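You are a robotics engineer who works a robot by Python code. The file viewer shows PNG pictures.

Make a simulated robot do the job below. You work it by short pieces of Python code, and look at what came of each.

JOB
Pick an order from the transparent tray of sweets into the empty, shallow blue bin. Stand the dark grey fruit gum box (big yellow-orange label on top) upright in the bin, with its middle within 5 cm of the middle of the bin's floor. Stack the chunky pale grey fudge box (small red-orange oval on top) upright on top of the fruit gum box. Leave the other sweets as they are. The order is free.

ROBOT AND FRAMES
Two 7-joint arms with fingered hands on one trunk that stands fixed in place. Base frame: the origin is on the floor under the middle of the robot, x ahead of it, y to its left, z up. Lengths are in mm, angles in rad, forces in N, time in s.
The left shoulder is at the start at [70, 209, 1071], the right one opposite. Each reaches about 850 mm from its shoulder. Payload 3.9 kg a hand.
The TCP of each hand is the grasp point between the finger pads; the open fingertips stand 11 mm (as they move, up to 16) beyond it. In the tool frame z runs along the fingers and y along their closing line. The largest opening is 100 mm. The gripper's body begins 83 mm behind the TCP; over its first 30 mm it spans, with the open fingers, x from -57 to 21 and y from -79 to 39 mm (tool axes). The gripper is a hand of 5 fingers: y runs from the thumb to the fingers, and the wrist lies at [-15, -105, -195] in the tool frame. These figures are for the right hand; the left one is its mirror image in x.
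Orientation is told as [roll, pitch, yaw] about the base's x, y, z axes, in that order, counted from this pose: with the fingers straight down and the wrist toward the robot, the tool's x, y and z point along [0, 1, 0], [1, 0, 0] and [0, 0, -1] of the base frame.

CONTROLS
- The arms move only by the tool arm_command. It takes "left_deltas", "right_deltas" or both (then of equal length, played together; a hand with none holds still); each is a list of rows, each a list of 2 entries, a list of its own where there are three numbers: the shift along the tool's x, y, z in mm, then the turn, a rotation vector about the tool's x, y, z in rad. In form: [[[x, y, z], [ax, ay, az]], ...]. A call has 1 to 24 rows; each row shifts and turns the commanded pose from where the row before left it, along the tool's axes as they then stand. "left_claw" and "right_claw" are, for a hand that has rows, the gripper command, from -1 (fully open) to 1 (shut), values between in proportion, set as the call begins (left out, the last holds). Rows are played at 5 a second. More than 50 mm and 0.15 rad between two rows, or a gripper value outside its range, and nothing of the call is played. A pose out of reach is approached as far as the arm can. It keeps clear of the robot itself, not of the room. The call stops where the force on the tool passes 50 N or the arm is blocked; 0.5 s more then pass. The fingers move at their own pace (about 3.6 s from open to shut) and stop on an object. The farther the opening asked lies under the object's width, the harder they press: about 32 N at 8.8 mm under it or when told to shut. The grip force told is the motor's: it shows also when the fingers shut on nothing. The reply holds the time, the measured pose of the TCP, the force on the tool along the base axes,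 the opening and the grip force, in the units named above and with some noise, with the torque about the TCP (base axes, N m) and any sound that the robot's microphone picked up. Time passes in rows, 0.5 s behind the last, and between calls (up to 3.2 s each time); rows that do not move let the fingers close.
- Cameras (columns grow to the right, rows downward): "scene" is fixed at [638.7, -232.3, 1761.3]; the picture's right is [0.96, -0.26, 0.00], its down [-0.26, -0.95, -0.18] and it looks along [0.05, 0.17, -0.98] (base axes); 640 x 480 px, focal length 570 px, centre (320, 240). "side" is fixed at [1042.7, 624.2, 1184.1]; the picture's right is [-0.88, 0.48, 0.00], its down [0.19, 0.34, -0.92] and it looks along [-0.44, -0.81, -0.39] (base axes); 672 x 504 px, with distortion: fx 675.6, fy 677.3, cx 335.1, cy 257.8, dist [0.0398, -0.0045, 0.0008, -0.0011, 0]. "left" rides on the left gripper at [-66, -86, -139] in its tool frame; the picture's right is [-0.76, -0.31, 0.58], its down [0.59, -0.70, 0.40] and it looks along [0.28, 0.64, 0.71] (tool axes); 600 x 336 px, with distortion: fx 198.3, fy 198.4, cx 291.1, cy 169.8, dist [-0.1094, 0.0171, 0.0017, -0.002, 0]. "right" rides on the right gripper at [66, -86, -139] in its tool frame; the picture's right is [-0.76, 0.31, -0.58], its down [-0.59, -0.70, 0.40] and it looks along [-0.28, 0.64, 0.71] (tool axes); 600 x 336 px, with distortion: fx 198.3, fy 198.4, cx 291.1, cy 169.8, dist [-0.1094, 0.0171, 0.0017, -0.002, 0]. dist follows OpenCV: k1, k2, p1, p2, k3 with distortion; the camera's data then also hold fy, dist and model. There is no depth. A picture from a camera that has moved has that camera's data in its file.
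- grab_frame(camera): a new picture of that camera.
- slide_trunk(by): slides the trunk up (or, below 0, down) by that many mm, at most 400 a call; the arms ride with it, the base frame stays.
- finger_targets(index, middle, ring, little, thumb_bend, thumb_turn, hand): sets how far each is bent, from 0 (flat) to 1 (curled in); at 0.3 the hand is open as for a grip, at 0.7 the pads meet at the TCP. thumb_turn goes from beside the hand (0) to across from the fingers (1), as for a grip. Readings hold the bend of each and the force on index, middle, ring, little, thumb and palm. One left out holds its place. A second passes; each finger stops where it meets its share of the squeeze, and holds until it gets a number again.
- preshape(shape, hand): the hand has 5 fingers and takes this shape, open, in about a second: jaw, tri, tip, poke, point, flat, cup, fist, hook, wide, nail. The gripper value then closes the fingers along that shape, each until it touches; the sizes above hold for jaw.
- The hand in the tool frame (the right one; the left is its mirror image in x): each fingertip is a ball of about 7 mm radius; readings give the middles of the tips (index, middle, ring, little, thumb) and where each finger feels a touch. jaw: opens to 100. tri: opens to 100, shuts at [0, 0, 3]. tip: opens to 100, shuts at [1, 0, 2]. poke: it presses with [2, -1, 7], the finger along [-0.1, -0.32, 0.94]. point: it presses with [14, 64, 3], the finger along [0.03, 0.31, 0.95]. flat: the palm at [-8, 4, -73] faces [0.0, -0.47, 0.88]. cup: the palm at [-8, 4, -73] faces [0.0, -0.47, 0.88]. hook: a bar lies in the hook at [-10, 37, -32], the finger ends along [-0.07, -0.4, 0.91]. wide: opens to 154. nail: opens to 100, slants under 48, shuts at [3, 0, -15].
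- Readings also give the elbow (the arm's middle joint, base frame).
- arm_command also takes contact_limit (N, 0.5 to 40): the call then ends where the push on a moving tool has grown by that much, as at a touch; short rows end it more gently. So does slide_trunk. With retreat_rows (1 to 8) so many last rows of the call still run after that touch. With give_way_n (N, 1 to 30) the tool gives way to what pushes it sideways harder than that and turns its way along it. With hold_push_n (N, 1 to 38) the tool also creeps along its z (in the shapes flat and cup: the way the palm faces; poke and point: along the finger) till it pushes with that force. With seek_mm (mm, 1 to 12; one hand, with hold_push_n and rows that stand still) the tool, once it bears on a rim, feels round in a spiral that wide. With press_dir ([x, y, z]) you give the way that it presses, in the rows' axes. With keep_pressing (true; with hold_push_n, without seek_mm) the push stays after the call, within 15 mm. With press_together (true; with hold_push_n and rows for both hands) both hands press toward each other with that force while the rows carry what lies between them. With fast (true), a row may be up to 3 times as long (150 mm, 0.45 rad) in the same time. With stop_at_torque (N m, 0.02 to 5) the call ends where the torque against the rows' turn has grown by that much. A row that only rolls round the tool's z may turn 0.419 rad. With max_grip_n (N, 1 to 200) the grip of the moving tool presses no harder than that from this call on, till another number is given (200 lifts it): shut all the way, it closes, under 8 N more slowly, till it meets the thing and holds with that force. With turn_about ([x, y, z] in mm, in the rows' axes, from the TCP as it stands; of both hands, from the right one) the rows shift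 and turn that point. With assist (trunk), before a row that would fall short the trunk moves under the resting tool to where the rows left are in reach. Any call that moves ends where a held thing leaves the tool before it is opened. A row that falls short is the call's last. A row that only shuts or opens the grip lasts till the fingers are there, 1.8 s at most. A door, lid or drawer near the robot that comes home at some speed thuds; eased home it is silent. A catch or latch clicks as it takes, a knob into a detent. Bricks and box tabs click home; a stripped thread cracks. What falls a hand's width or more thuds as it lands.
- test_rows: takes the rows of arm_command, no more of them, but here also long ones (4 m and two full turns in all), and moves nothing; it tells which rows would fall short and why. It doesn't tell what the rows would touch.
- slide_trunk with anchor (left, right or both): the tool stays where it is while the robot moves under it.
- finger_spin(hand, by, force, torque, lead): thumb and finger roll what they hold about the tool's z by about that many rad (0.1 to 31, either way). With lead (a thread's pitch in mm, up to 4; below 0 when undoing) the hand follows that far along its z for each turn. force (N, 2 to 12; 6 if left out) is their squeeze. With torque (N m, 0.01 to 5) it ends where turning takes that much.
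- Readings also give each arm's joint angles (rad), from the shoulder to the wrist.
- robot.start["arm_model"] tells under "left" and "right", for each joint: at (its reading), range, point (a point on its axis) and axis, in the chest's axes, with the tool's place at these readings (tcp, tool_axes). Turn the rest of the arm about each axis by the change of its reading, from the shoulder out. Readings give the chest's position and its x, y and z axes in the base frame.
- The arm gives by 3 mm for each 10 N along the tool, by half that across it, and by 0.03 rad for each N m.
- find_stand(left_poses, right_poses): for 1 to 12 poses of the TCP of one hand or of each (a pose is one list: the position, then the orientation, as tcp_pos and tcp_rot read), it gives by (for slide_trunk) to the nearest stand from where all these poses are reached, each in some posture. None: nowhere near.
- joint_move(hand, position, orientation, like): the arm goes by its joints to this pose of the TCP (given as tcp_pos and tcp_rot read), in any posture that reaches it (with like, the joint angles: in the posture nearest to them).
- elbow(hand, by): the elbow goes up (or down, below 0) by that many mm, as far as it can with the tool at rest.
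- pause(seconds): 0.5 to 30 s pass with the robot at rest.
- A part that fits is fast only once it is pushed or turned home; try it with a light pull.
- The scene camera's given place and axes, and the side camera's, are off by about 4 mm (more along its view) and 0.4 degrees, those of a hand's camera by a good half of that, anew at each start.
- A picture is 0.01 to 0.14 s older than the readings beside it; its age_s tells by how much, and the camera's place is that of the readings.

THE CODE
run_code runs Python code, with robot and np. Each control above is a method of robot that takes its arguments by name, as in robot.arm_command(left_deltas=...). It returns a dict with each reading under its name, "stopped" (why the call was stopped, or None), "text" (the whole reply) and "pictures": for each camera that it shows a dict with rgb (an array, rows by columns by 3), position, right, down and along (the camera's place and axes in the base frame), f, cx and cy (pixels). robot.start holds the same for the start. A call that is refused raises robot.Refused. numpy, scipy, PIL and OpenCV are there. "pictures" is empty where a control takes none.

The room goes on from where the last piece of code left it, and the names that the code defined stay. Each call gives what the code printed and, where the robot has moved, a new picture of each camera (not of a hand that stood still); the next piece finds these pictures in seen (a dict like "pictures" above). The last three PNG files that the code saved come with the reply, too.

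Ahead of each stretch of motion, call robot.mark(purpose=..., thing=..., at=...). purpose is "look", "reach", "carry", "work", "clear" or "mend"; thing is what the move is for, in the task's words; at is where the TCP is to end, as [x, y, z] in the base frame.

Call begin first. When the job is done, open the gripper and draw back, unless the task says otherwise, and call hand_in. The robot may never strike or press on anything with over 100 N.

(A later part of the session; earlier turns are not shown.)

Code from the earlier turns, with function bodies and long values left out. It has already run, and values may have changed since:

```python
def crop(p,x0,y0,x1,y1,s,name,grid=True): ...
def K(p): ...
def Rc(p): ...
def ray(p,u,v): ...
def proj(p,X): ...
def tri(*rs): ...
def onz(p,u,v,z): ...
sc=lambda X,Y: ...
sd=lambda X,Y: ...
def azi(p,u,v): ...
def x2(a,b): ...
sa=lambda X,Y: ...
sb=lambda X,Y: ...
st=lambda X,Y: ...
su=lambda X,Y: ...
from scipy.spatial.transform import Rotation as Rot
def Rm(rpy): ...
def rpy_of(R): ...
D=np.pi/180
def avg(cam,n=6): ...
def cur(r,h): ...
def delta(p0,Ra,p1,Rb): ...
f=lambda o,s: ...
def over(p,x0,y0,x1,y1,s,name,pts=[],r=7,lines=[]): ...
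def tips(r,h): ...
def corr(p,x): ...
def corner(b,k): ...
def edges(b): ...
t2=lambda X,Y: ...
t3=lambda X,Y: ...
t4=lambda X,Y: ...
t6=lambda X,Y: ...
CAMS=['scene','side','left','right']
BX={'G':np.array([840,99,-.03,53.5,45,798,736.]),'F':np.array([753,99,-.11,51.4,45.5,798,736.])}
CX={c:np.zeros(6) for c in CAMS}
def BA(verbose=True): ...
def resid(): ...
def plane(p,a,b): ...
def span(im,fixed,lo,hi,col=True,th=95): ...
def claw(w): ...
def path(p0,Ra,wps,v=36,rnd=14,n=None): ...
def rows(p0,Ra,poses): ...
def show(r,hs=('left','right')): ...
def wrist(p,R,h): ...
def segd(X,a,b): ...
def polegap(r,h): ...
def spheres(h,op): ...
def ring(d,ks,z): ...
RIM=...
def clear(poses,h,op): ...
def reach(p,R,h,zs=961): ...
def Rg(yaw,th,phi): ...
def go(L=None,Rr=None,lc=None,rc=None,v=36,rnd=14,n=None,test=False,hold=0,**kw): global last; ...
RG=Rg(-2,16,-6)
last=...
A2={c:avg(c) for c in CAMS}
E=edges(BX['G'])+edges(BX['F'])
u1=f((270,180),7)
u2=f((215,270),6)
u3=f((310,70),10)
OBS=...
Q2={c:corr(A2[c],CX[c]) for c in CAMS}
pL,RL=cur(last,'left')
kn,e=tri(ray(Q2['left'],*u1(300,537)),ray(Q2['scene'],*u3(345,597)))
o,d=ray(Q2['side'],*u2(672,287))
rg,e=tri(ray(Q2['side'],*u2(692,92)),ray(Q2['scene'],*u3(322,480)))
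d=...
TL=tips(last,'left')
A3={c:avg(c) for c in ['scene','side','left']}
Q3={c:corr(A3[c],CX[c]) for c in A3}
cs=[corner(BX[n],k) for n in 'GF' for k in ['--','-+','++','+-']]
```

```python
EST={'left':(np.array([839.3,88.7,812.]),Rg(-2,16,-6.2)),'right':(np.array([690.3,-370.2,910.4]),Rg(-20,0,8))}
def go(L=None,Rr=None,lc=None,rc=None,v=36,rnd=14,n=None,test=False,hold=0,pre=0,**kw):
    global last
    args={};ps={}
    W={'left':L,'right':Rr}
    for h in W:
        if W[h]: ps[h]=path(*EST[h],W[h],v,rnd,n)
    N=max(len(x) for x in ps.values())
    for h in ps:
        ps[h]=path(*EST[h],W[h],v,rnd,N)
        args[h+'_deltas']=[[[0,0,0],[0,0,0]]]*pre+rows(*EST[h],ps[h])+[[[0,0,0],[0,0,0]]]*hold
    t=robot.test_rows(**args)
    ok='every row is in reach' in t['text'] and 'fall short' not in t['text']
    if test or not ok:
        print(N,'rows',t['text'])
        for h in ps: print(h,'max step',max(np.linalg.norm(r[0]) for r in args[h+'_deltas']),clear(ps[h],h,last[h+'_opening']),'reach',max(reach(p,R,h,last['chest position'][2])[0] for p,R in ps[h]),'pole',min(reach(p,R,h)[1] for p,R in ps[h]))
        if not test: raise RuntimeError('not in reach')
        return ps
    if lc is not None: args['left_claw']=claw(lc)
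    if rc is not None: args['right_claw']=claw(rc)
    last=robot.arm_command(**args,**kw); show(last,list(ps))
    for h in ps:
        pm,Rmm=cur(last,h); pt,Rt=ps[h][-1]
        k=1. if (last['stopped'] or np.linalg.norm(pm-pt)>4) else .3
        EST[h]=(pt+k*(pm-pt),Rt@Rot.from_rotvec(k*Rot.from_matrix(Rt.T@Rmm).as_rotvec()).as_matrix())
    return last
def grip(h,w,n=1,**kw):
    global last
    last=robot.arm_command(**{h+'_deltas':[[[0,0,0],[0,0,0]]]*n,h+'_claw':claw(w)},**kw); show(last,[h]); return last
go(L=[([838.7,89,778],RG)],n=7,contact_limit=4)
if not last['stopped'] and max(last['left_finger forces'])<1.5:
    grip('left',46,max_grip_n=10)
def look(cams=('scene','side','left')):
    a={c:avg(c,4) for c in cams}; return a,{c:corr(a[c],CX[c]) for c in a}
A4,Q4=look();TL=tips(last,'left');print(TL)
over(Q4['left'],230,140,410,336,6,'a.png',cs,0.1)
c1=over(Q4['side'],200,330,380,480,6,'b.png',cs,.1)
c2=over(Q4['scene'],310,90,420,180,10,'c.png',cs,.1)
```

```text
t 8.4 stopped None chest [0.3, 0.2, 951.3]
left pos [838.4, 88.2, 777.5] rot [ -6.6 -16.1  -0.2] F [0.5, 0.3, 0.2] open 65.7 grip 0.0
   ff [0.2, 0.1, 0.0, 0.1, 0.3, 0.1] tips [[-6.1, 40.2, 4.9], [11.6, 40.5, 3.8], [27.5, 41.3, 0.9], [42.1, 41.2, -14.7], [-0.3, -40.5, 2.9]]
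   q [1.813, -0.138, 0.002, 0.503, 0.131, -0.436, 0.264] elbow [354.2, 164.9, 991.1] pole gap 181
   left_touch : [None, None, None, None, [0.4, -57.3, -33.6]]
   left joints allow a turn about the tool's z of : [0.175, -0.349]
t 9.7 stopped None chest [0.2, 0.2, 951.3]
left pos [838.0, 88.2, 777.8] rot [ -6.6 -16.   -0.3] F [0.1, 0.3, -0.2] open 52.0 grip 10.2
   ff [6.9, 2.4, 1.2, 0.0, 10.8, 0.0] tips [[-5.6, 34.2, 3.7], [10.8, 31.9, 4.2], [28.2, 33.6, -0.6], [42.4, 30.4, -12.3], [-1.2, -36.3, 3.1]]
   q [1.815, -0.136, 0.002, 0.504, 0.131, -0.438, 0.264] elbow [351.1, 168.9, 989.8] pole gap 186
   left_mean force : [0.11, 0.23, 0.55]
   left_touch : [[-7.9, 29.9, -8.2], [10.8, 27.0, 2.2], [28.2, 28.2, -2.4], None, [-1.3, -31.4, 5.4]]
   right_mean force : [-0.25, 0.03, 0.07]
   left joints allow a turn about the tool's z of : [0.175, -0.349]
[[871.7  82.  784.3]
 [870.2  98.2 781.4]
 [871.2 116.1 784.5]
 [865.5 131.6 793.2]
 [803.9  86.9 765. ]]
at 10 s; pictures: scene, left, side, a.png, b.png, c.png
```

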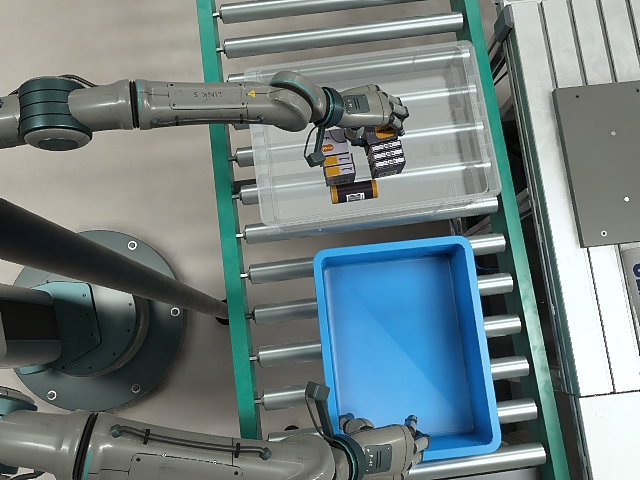

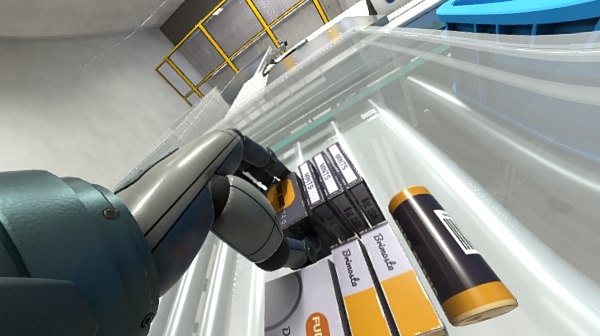

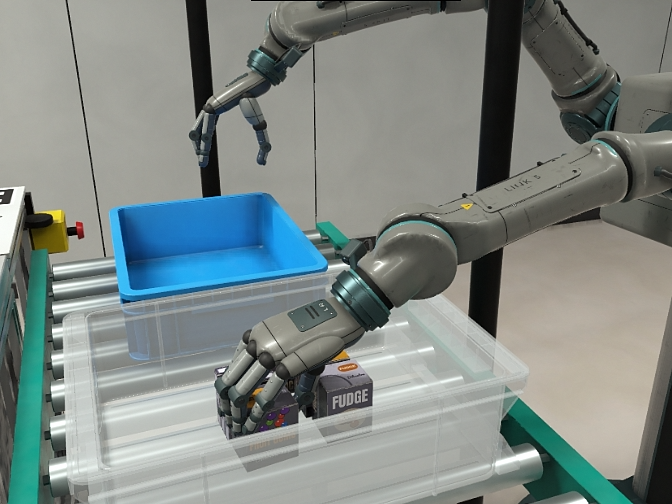

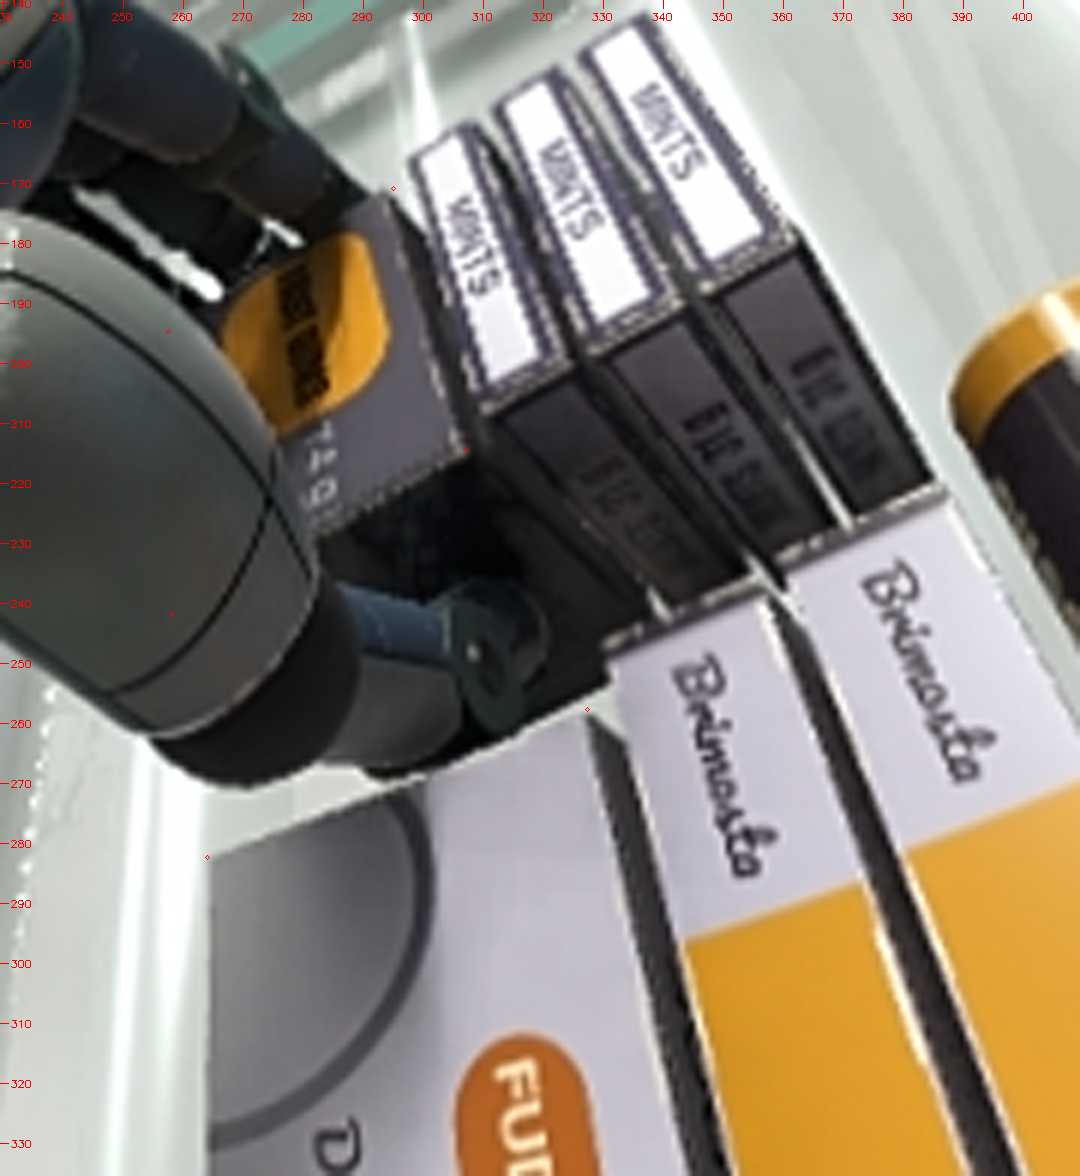

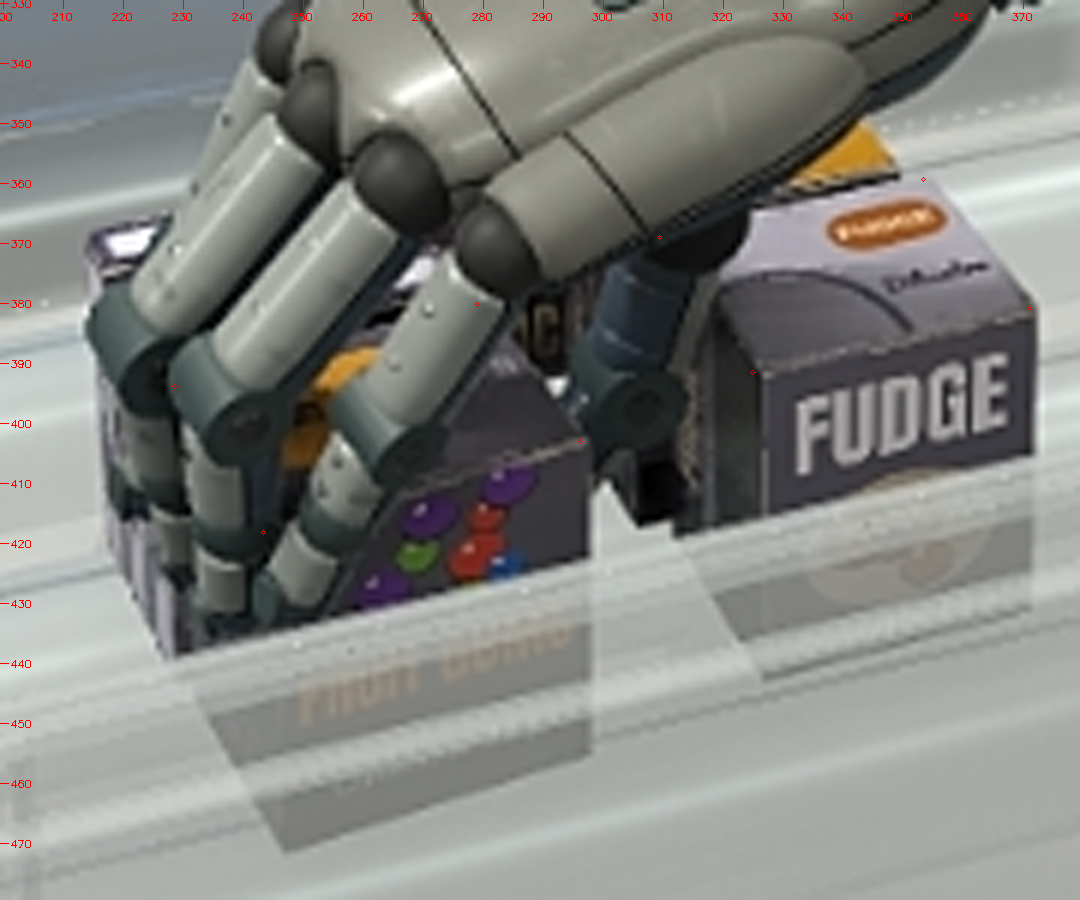

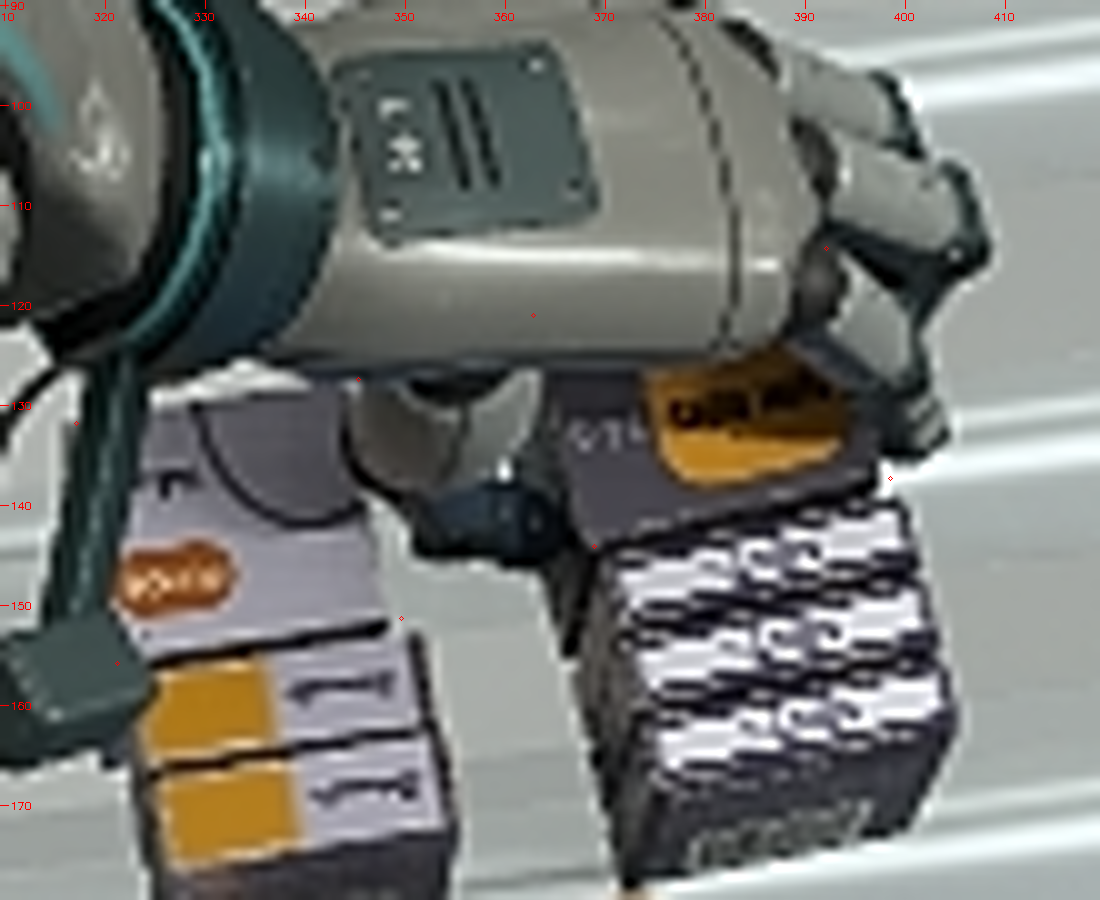

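```python
GRASP=(EST['left'][0].copy(),EST['left'][1].copy())
RP=Rg(-28,16,-6.2); RG=Rg(-2,16,-6.2)
W=[([838,93,865],RG),([800,70,915],Rg(-5,16,-6.2)),([735,-165,915],Rg(-27,16,-6.2)),([739,-185,870],RP),([739,-185,825],RP)]
ps=go(L=W,test=True,v=33)
print(np.array([p for p,R in ps]))
robot.mark(purpose='carry',thing='fruit gum box',at=[739,-185,780])
go(L=W,v=33)
def held(b,G,p,R): return [tuple(p+R@G[1].T@(X-G[0]) for X in e) for e in edges(b)]
A5,Q5=look(CAMS)
E=held(BX['G'],GRASP,*EST['left'])
over(Q5['right'],0,0,300,260,4,'a.png',lines=E)
over(Q5['side'],200,130,400,330,5,'b.png',lines=E)
_=over(Q5['scene'],250,220,420,350,6,'c.png',lines=E)
```

```text
21 rows every row is in reach
left fingertips at the last pose, as now bent (base frame): [[766.0, -205.0, 831.0], [773.0, -190.0, 828.0], [781.0, -174.0, 831.0], [782.0, -158.0, 840.0], [708.0, -171.0, 812.0]]
left max step 32.35643616293681 {'bin': (27, 20, 7), 'tray': (49, 10, 8)} reach 623.8 pole 43
Traceback (most recent call last):
  File "code19", line 6, in <module>
    print(np.array([p for p,R in ps]))
                          ^^^
ValueError: too many values to unpack (expected 2)
at 10 s; pictures: scene, side
```

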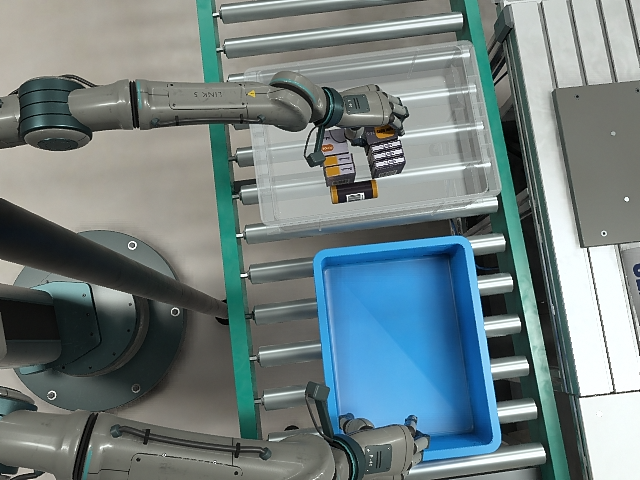

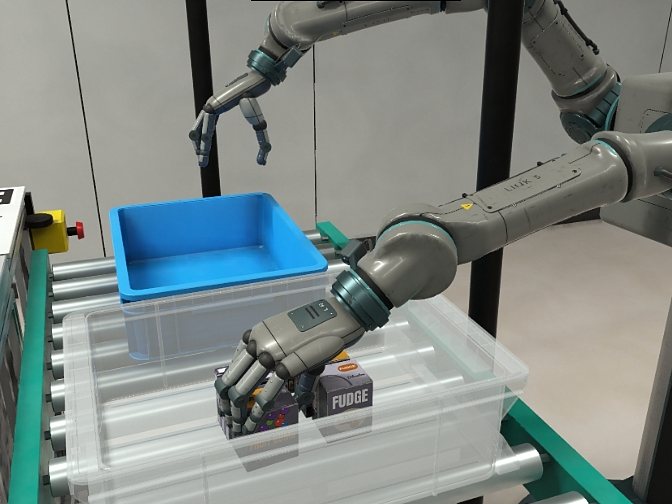

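```python
def held(b,G,p,R): return [tuple(p+R@G[1].T@(X-G[0]) for X in e) for e in edges(b)]
def boxclear(b,G,poses):
    o={}
    for k,segs in RIM.items():
        o[k]=round(min(segd(e[0]*t+e[1]*(1-t),a,c) for p,R in poses for e in held(b,G,p,R) for t in (0,.5,1) for a,c in segs[:8]))
    return o
bc=boxclear(BX['G'],GRASP,ps['left']);print(bc)
assert min(bc.values())>12
robot.mark(purpose='carry',thing='fruit gum box',at=[739,-185,780])
go(L=W,v=33)
A5,Q5=look(CAMS)
E=held(BX['G'],GRASP,*EST['left'])
over(Q5['right'],0,0,300,260,4,'a.png',lines=E)
over(Q5['side'],200,130,400,330,5,'b.png',lines=E)
_=over(Q5['scene'],250,220,420,350,6,'c.png',lines=E)
```

```text
{'bin': 26, 'tray': 21}
t 15.5 stopped None chest [0.4, 0.2, 950.9]
left pos [739.4, -184.7, 824.5] rot [ -6.5 -15.9 -26.1] F [1.3, -0.1, -0.2] open 52.1 grip 10.6
   ff [7.7, 2.5, 1.3, 0.0, 10.7, 0.0] tips [[-5.6, 34.2, 3.7], [10.8, 31.9, 4.2], [28.2, 33.6, -0.6], [42.8, 28.6, -12.6], [0.1, -36.6, 3.5]]
   q [1.791, -0.284, 0.953, 0.478, -0.838, -0.641, 0.468] elbow [337.7, 105.8, 993.0] pole gap 63
   left_touch : [[-7.3, 30.0, -8.3], [10.8, 27.3, 2.0], [27.9, 27.8, -2.7], None, [0.2, -31.2, 4.8]]
   left joints allow a turn about the tool's z of : [0.175, -0.349]
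at 15 s; pictures: scene, left, side, a.png, b.png, c.png
```

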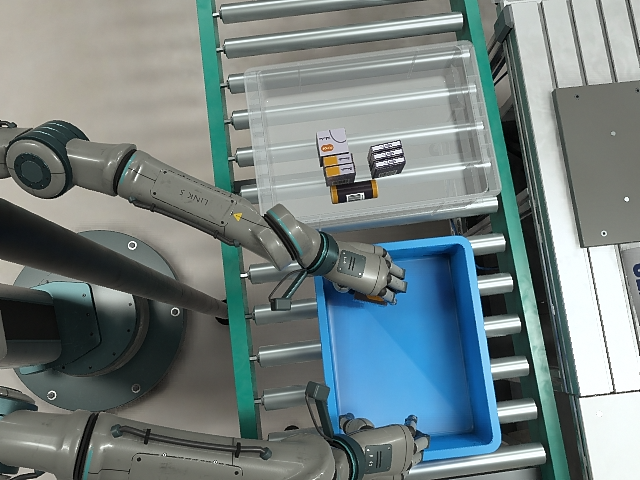

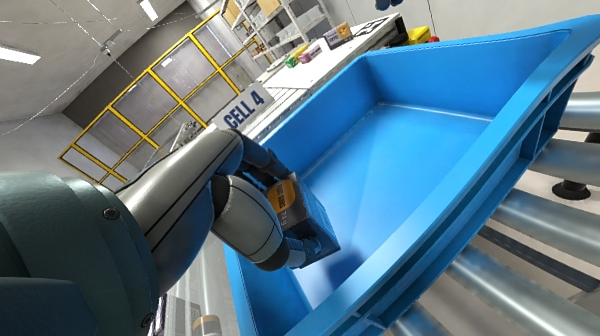

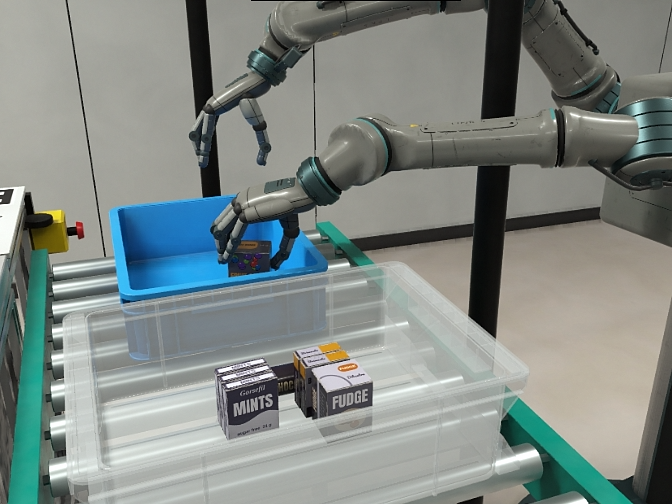

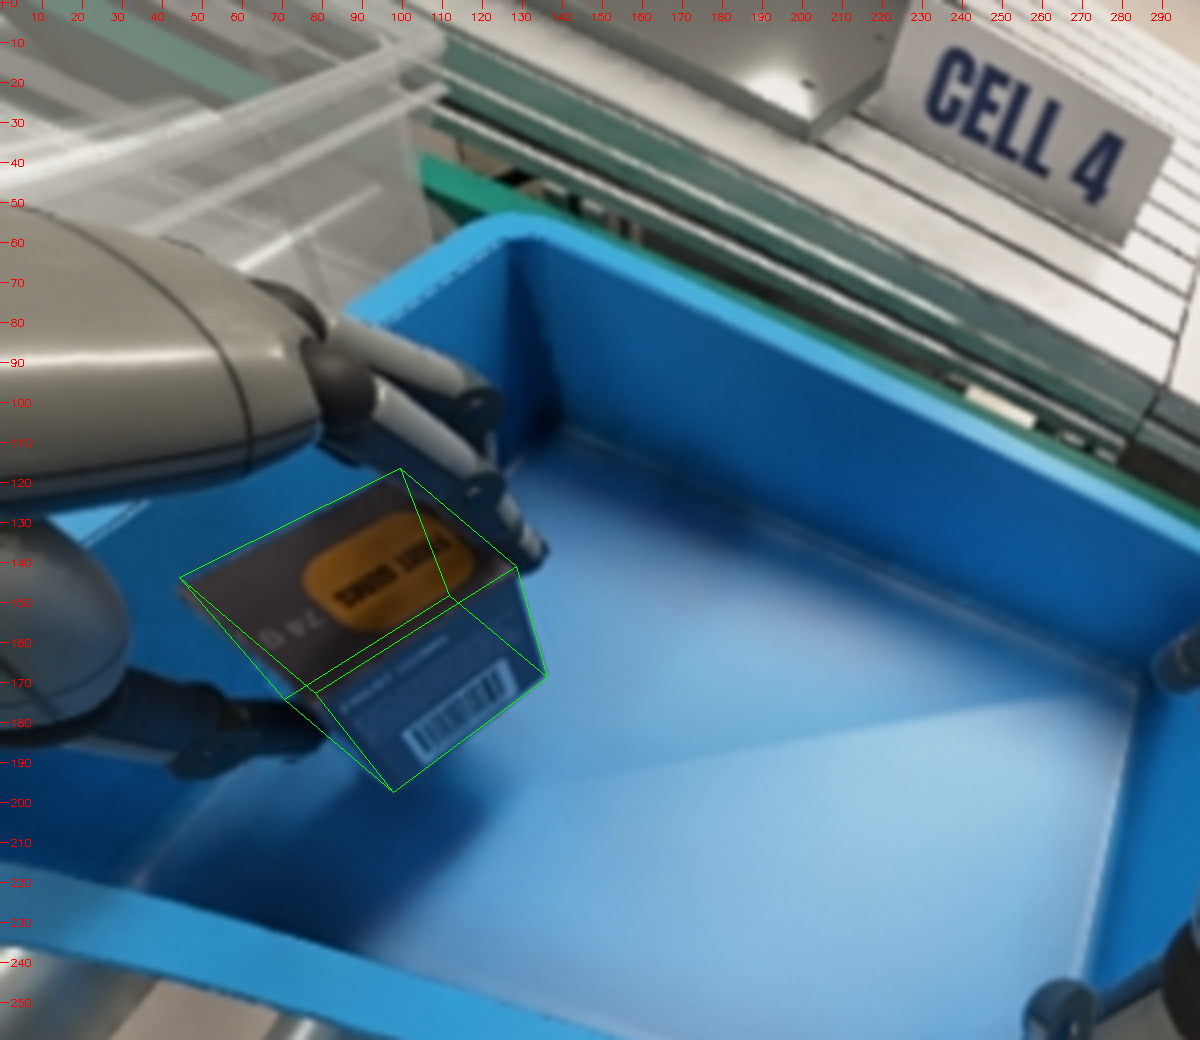

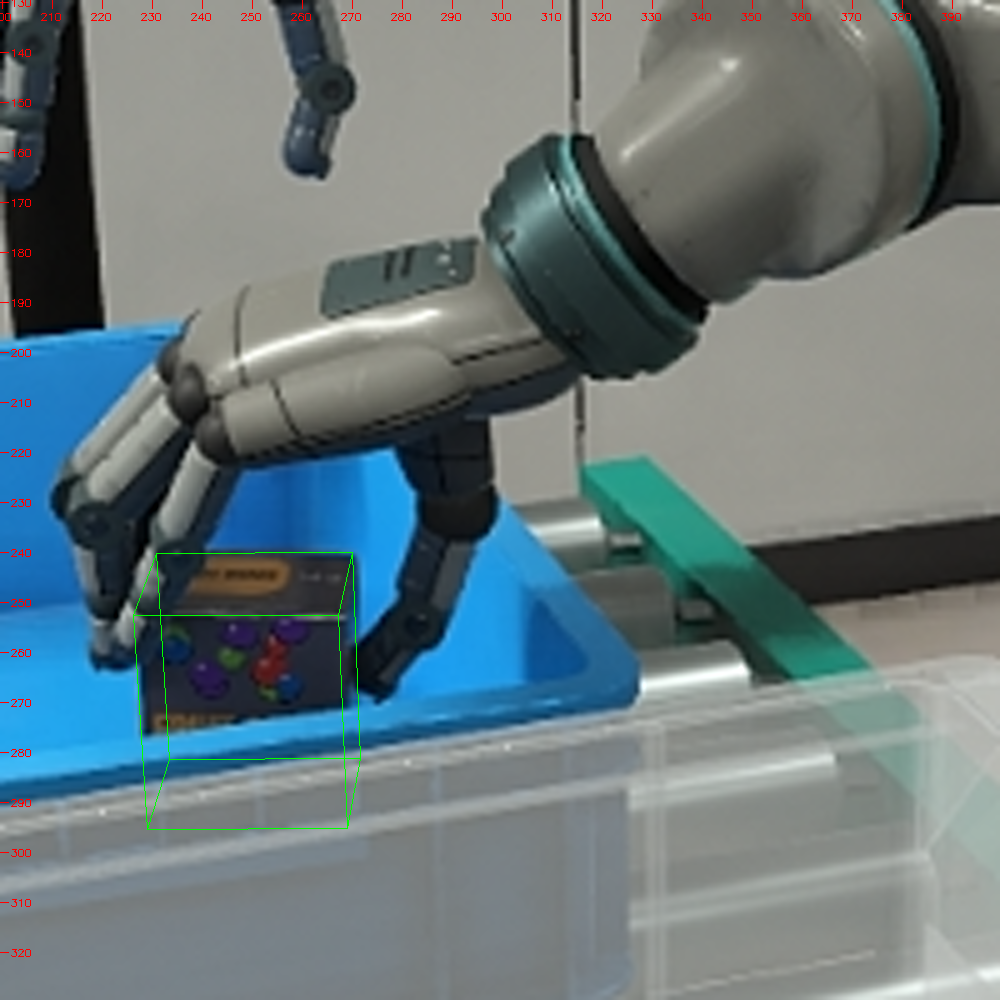

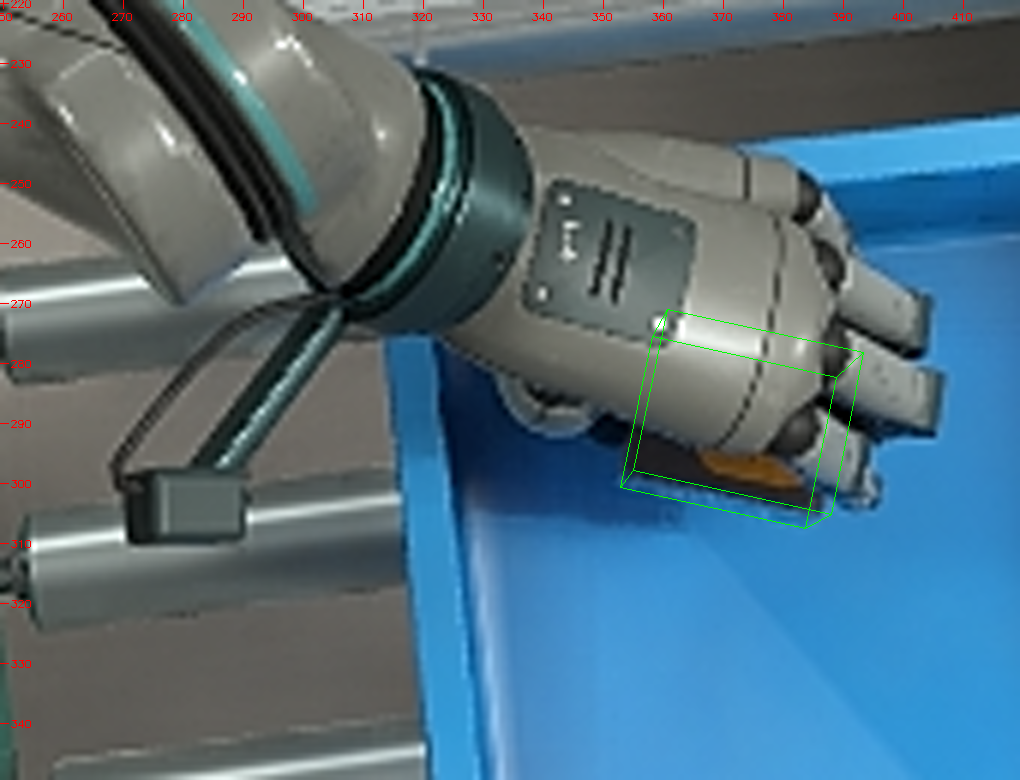

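```python
def lower(h,z_slow,z_min,lim=2.5,xy=None,R=None,fine=1.6):
    global last
    p,Ra=EST[h]; R=Ra if R is None else R; xy=p[:2] if xy is None else np.array(xy,float)
    n1=max(1,int(np.ceil((p[2]-z_slow)/5))); n2=int(np.ceil((z_slow-z_min)/fine))
    w=Rot.from_matrix(Ra.T@R).as_rotvec()
    ps=[(p+(np.r_[xy,z_slow]-p)*t,Ra@Rot.from_rotvec(w*t).as_matrix()) for t in np.arange(1,n1+1)/n1]+[(np.r_[xy,z],R) for z in np.linspace(z_slow,z_min,n2+1)[1:]]
    last=robot.arm_command(**{h+'_deltas':rows(p,Ra,ps)},contact_limit=lim); show(last,[h])
    pm,Rmm=cur(last,h); EST[h]=(np.r_[.6*xy+.4*pm[:2],pm[2]],R)
lower('left',789,772)
A6,Q6=look(CAMS)
E=held(BX['G'],GRASP,*EST['left'])
over(Q6['right'],0,40,300,280,4,'a.png',lines=E)
_=over(Q6['side'],200,160,400,330,5,'b.png',lines=E)
```

```text
t 19.5 stopped stopped in row 17 (left hand): the force on the tool changed by as much as was asked; the commanded pose now lies on the row's line, as far along as the tool got chest [0.2, 0.2, 951.1]
left pos [738.9, -183.3, 779.5] rot [ -6.6 -15.9 -26.1] F [0.3, -0.1, 0.2] open 51.9 grip 9.8
   ff [7.7, 2.1, 1.6, 0.0, 10.4, 0.1] tips [[-5.6, 34.2, 3.7], [10.8, 31.9, 4.2], [28.5, 31.7, 0.4], [42.8, 28.6, -12.6], [0.1, -36.6, 3.5]]
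   q [1.703, -0.283, 0.972, 0.475, -0.955, -0.571, 0.483] elbow [338.8, 103.7, 971.4] pole gap 62
   left_touch : [[-7.4, 30.2, -7.6], [10.5, 25.9, 2.7], [28.4, 27.6, -1.8], None, [0.1, -30.7, 4.7]]
   left joints allow a turn about the tool's z of : [0.0, -0.349]
   stopped in row 17 (left hand) : the force on the tool changed by as much as was asked; the commanded pose now lies on the row's line, as far along as the tool got
at 19 s; pictures: scene, left, side, a.png, b.png
```

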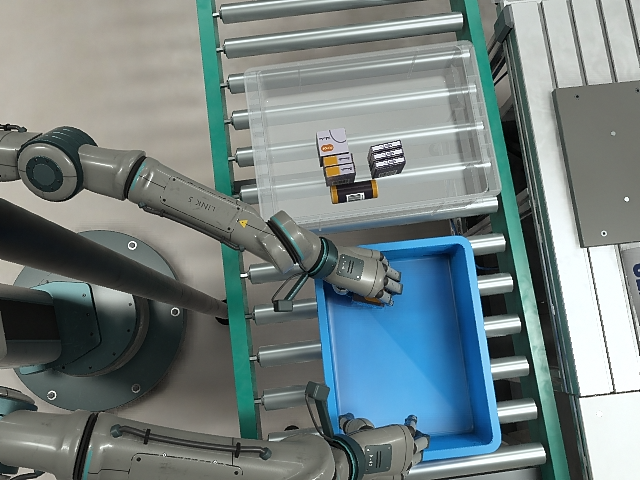

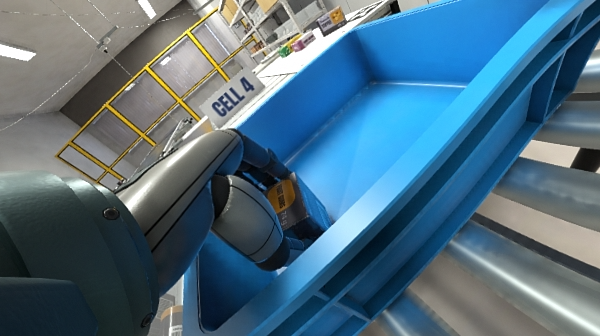

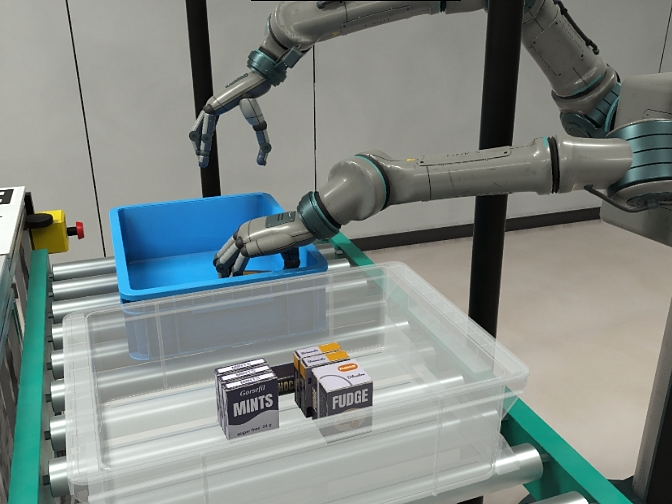

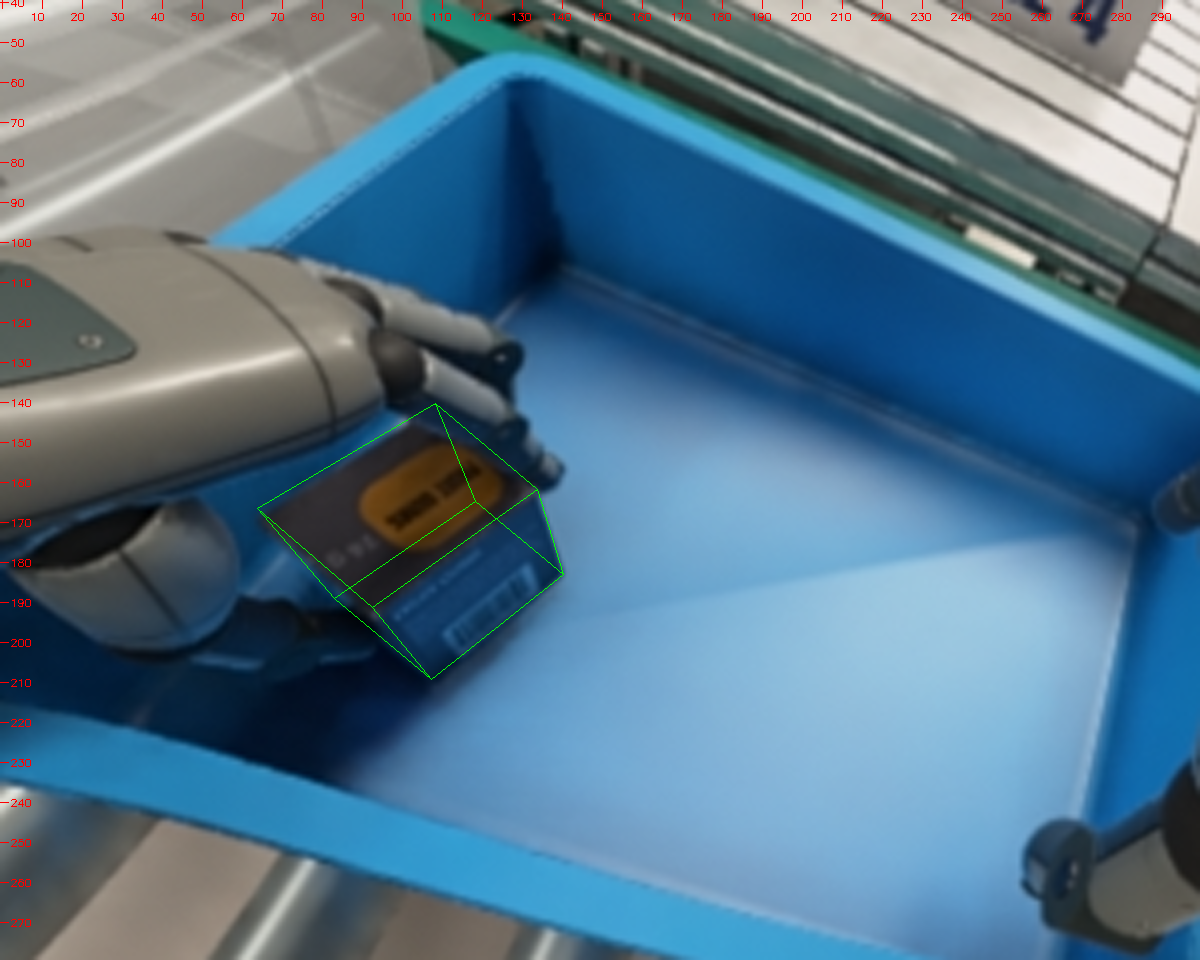

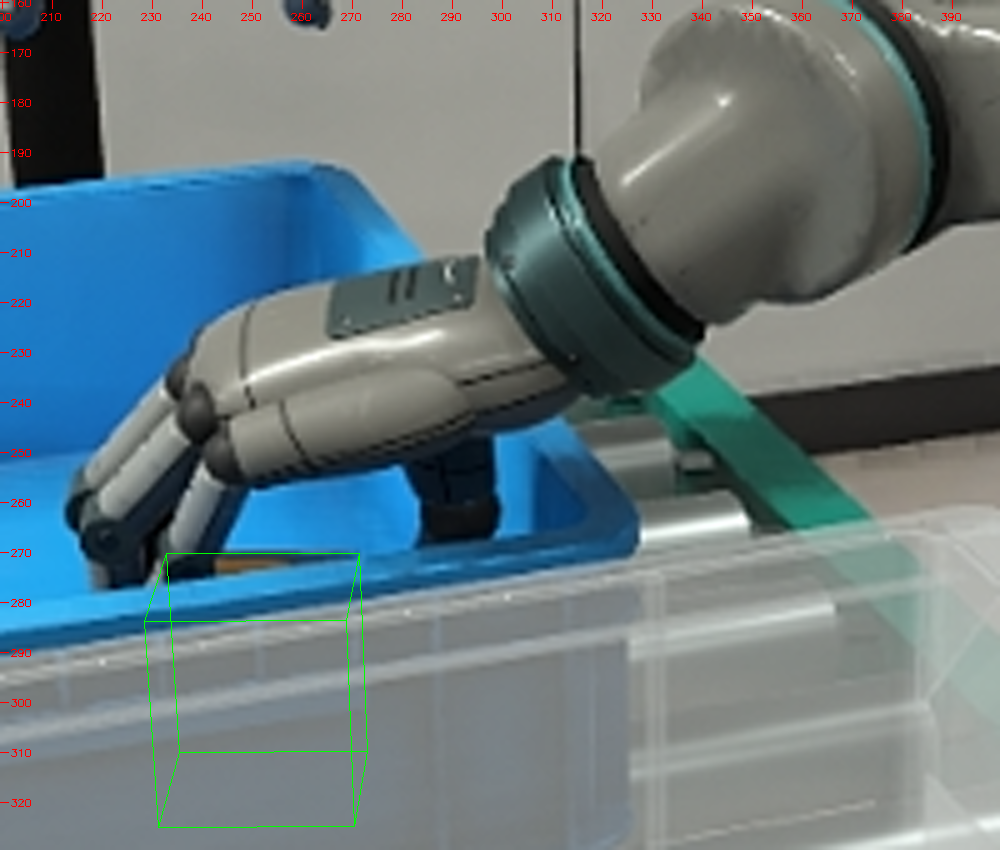

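```python
csF=[corner(BX['F'],k) for k in ['--','-+','++','+-']]
over(Q6['scene'],305,105,420,215,9,'a.png',csF,.1)
over(Q6['side'],200,330,390,480,6,'b.png',csF,.1)
for th,phi in [(16,-6),(15,-6),(14,-6),(14,-3),(12,-6)]:
    R=Rg(-5,th,phi);print(th,phi,clear([(np.array([747.5,89,778.]),R)],'left',66),reach([739,-185,779],Rg(-28,th,phi),'left',951))
```

```text
16 -6 {'bin': (150, 0, 3), 'tray': (11, 0, 2)} (np.float64(621.2), 43)
15 -6 {'bin': (150, 0, 3), 'tray': (14, 0, 2)} (np.float64(623.9), 43)
14 -6 {'bin': (150, 0, 3), 'tray': (16, 0, 2)} (np.float64(626.7), 43)
14 -3 {'bin': (144, 0, 3), 'tray': (17, 0, 2)} (np.float64(626.8), 37)
12 -6 {'bin': (151, 0, 3), 'tray': (20, 0, 2)} (np.float64(632.4), 44)
at 19 s; pictures: a.png, b.png
```

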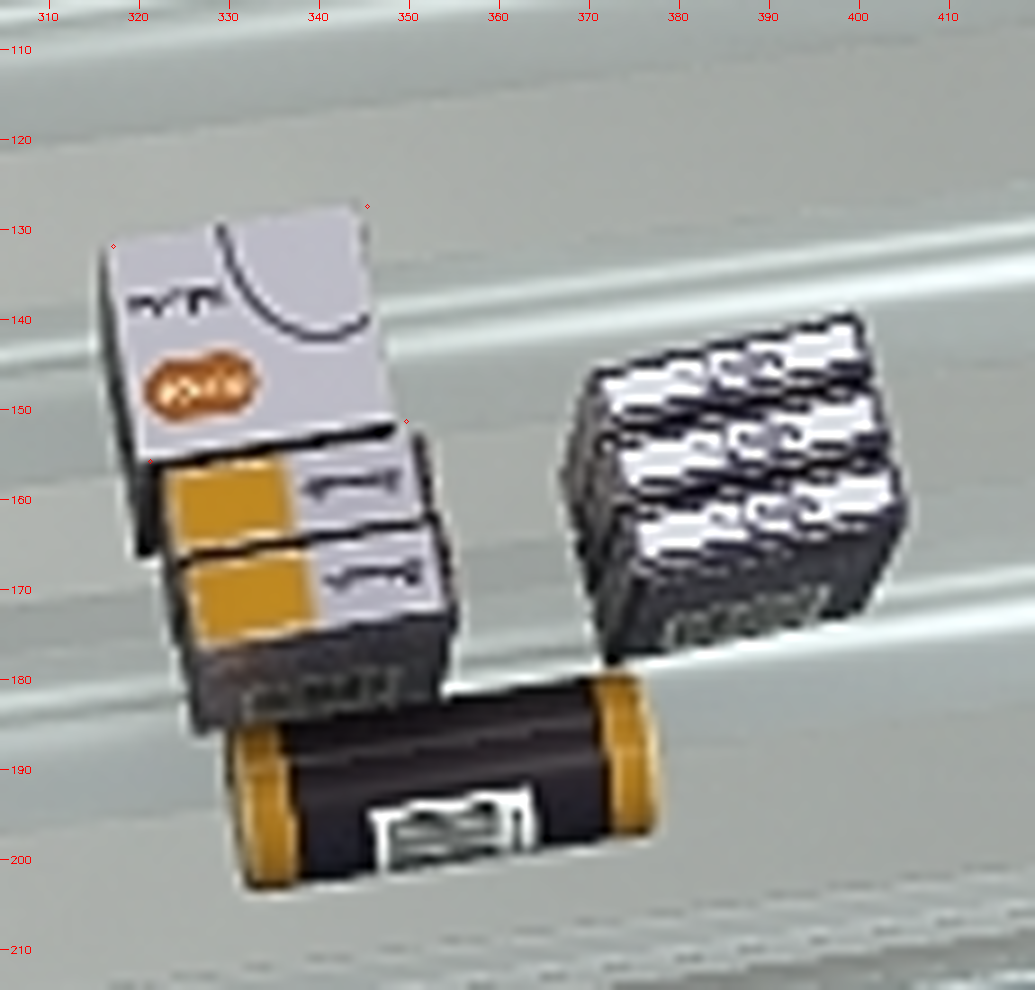

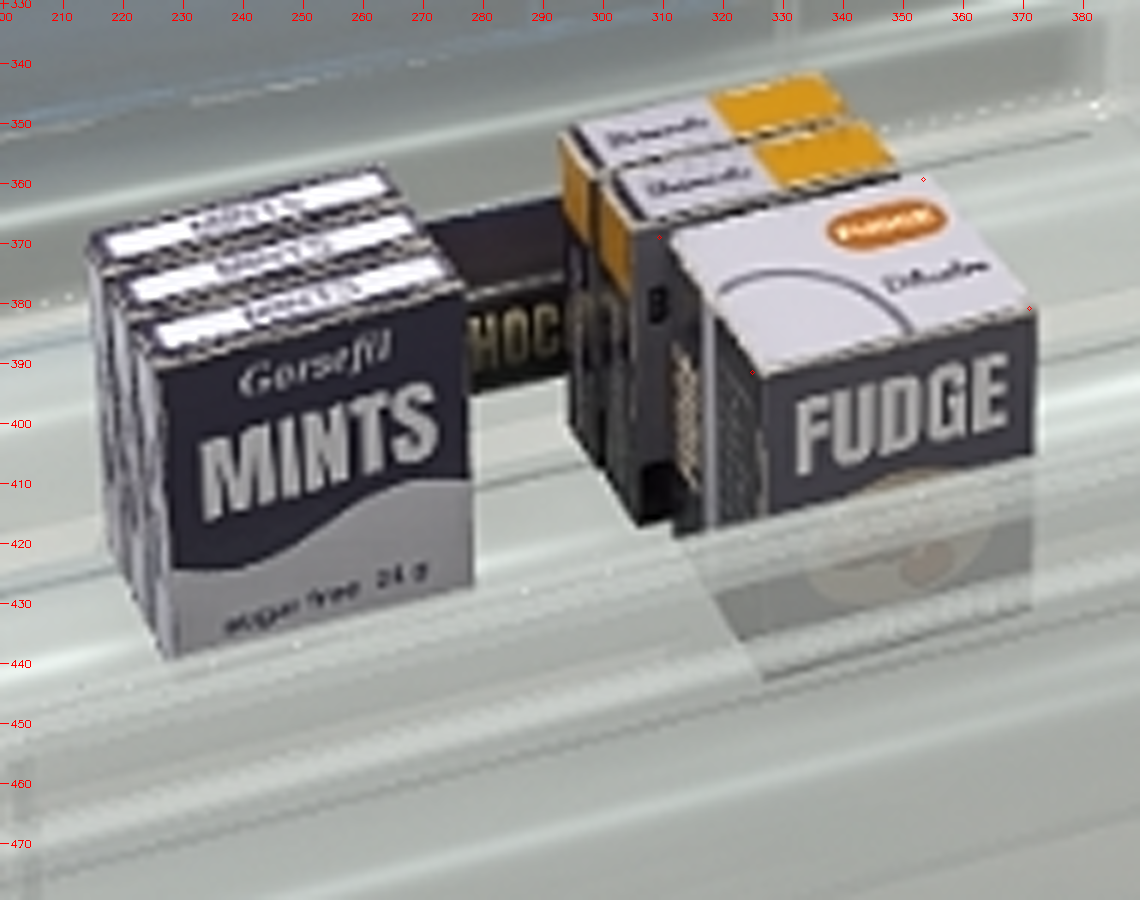

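```python
F2=BX['F'].copy();F2[:3]=[747.5,96.9,-5.8*D]
RF=Rg(-6,14,-6)
Gb=BX['G'].copy(); c=EST['left'][0]+EST['left'][1]@GRASP[1].T@(np.r_[BX['G'][:2],BX['G'][5]]-GRASP[0]); Gb[:2]=c[:2];Gb[2]=-27.8*D;Gb[5]=794.4;Gb[6]=731.3;print(Gb)
W=[([739,-184,850],RP),([738,-150,895],Rg(-25,16,-6)),([745,60,895],Rg(-8,14,-6)),([747.5,89,860],RF),([747.5,89,835],RF)]
ps=go(L=W,test=True,v=42)
robot.mark(purpose='clear',thing='fruit gum box',at=[747,89,835])
grip('left',68)
assert max(last['left_finger forces'])<1
go(L=W,v=42)
A7,Q7=look(CAMS)
cg=[corner(Gb,k) for k in ['--','-+','++','+-','--b','+-b']]
over(Q7['right'],40,120,170,230,8,'a.png',cg,.1)
over(Q7['scene'],330,250,410,330,10,'b.png',cg,.1)
_=over(Q7['left'],250,150,430,336,6,'c.png',[corner(F2,k) for k in ['--','-+','++','+-','--b','-+b']],.1)
```

```text
[ 741.5 -176.6   -0.5   54.5   44.7  794.4  731.3]
14 rows every row is in reach
left fingertips at the last pose, as now bent (base frame): [[782.0, 80.0, 839.0], [781.0, 97.0, 836.0], [782.0, 114.0, 839.0], [778.0, 130.0, 848.0], [714.0, 91.0, 821.0]]
left max step 40.12516199713804 {'bin': (16, 0, 16), 'tray': (30, 7, 8)} reach 621.4 pole 44
t 20.6 stopped None chest [0.3, 0.2, 951.1]
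left pos [739.2, -183.3, 779.3] rot [ -6.6 -15.9 -26.1] F [0.1, -0.3, 0.6] open 65.9 grip 0.2
   ff [0.0, 0.0, 0.0, 0.0, 0.1, 0.1] tips [[-5.3, 40.7, 2.9], [11.0, 41.0, 3.4], [28.4, 41.9, 0.2], [42.7, 41.8, -15.0], [-0.3, -43.1, 3.4]]
   q [1.703, -0.283, 0.97, 0.475, -0.956, -0.569, 0.485] elbow [338.8, 103.7, 971.4] pole gap 63
   left_mean force : [0.28, -0.05, 0.34]
   right_mean force : [0.19, 0.2, -0.26]
   left joints allow a turn about the tool's z of : [0.0, -0.349]
t 23.8 stopped None chest [0.2, 0.2, 951.0]
left pos [748.9, 88.3, 833.5] rot [ -6.2 -13.8  -4.8] F [0.0, -0.3, 0.1] open 66.1 grip 0.1
   ff [0.1, 0.0, 0.0, 0.0, 0.0, 0.0] tips [[-5.3, 40.7, 2.9], [11.0, 41.0, 3.4], [28.4, 41.9, 0.2], [42.7, 41.8, -15.0], [0.0, -41.7, 3.1]]
   q [2.224, 0.251, 0.564, 1.26, -1.155, -0.426, 1.007] elbow [309.6, 265.5, 1102.1] pole gap 221
   left joints allow a turn about the tool's z of : [1.222, -1.396]
at 24 s; pictures: scene, left, side, a.png, b.png, c.png
```

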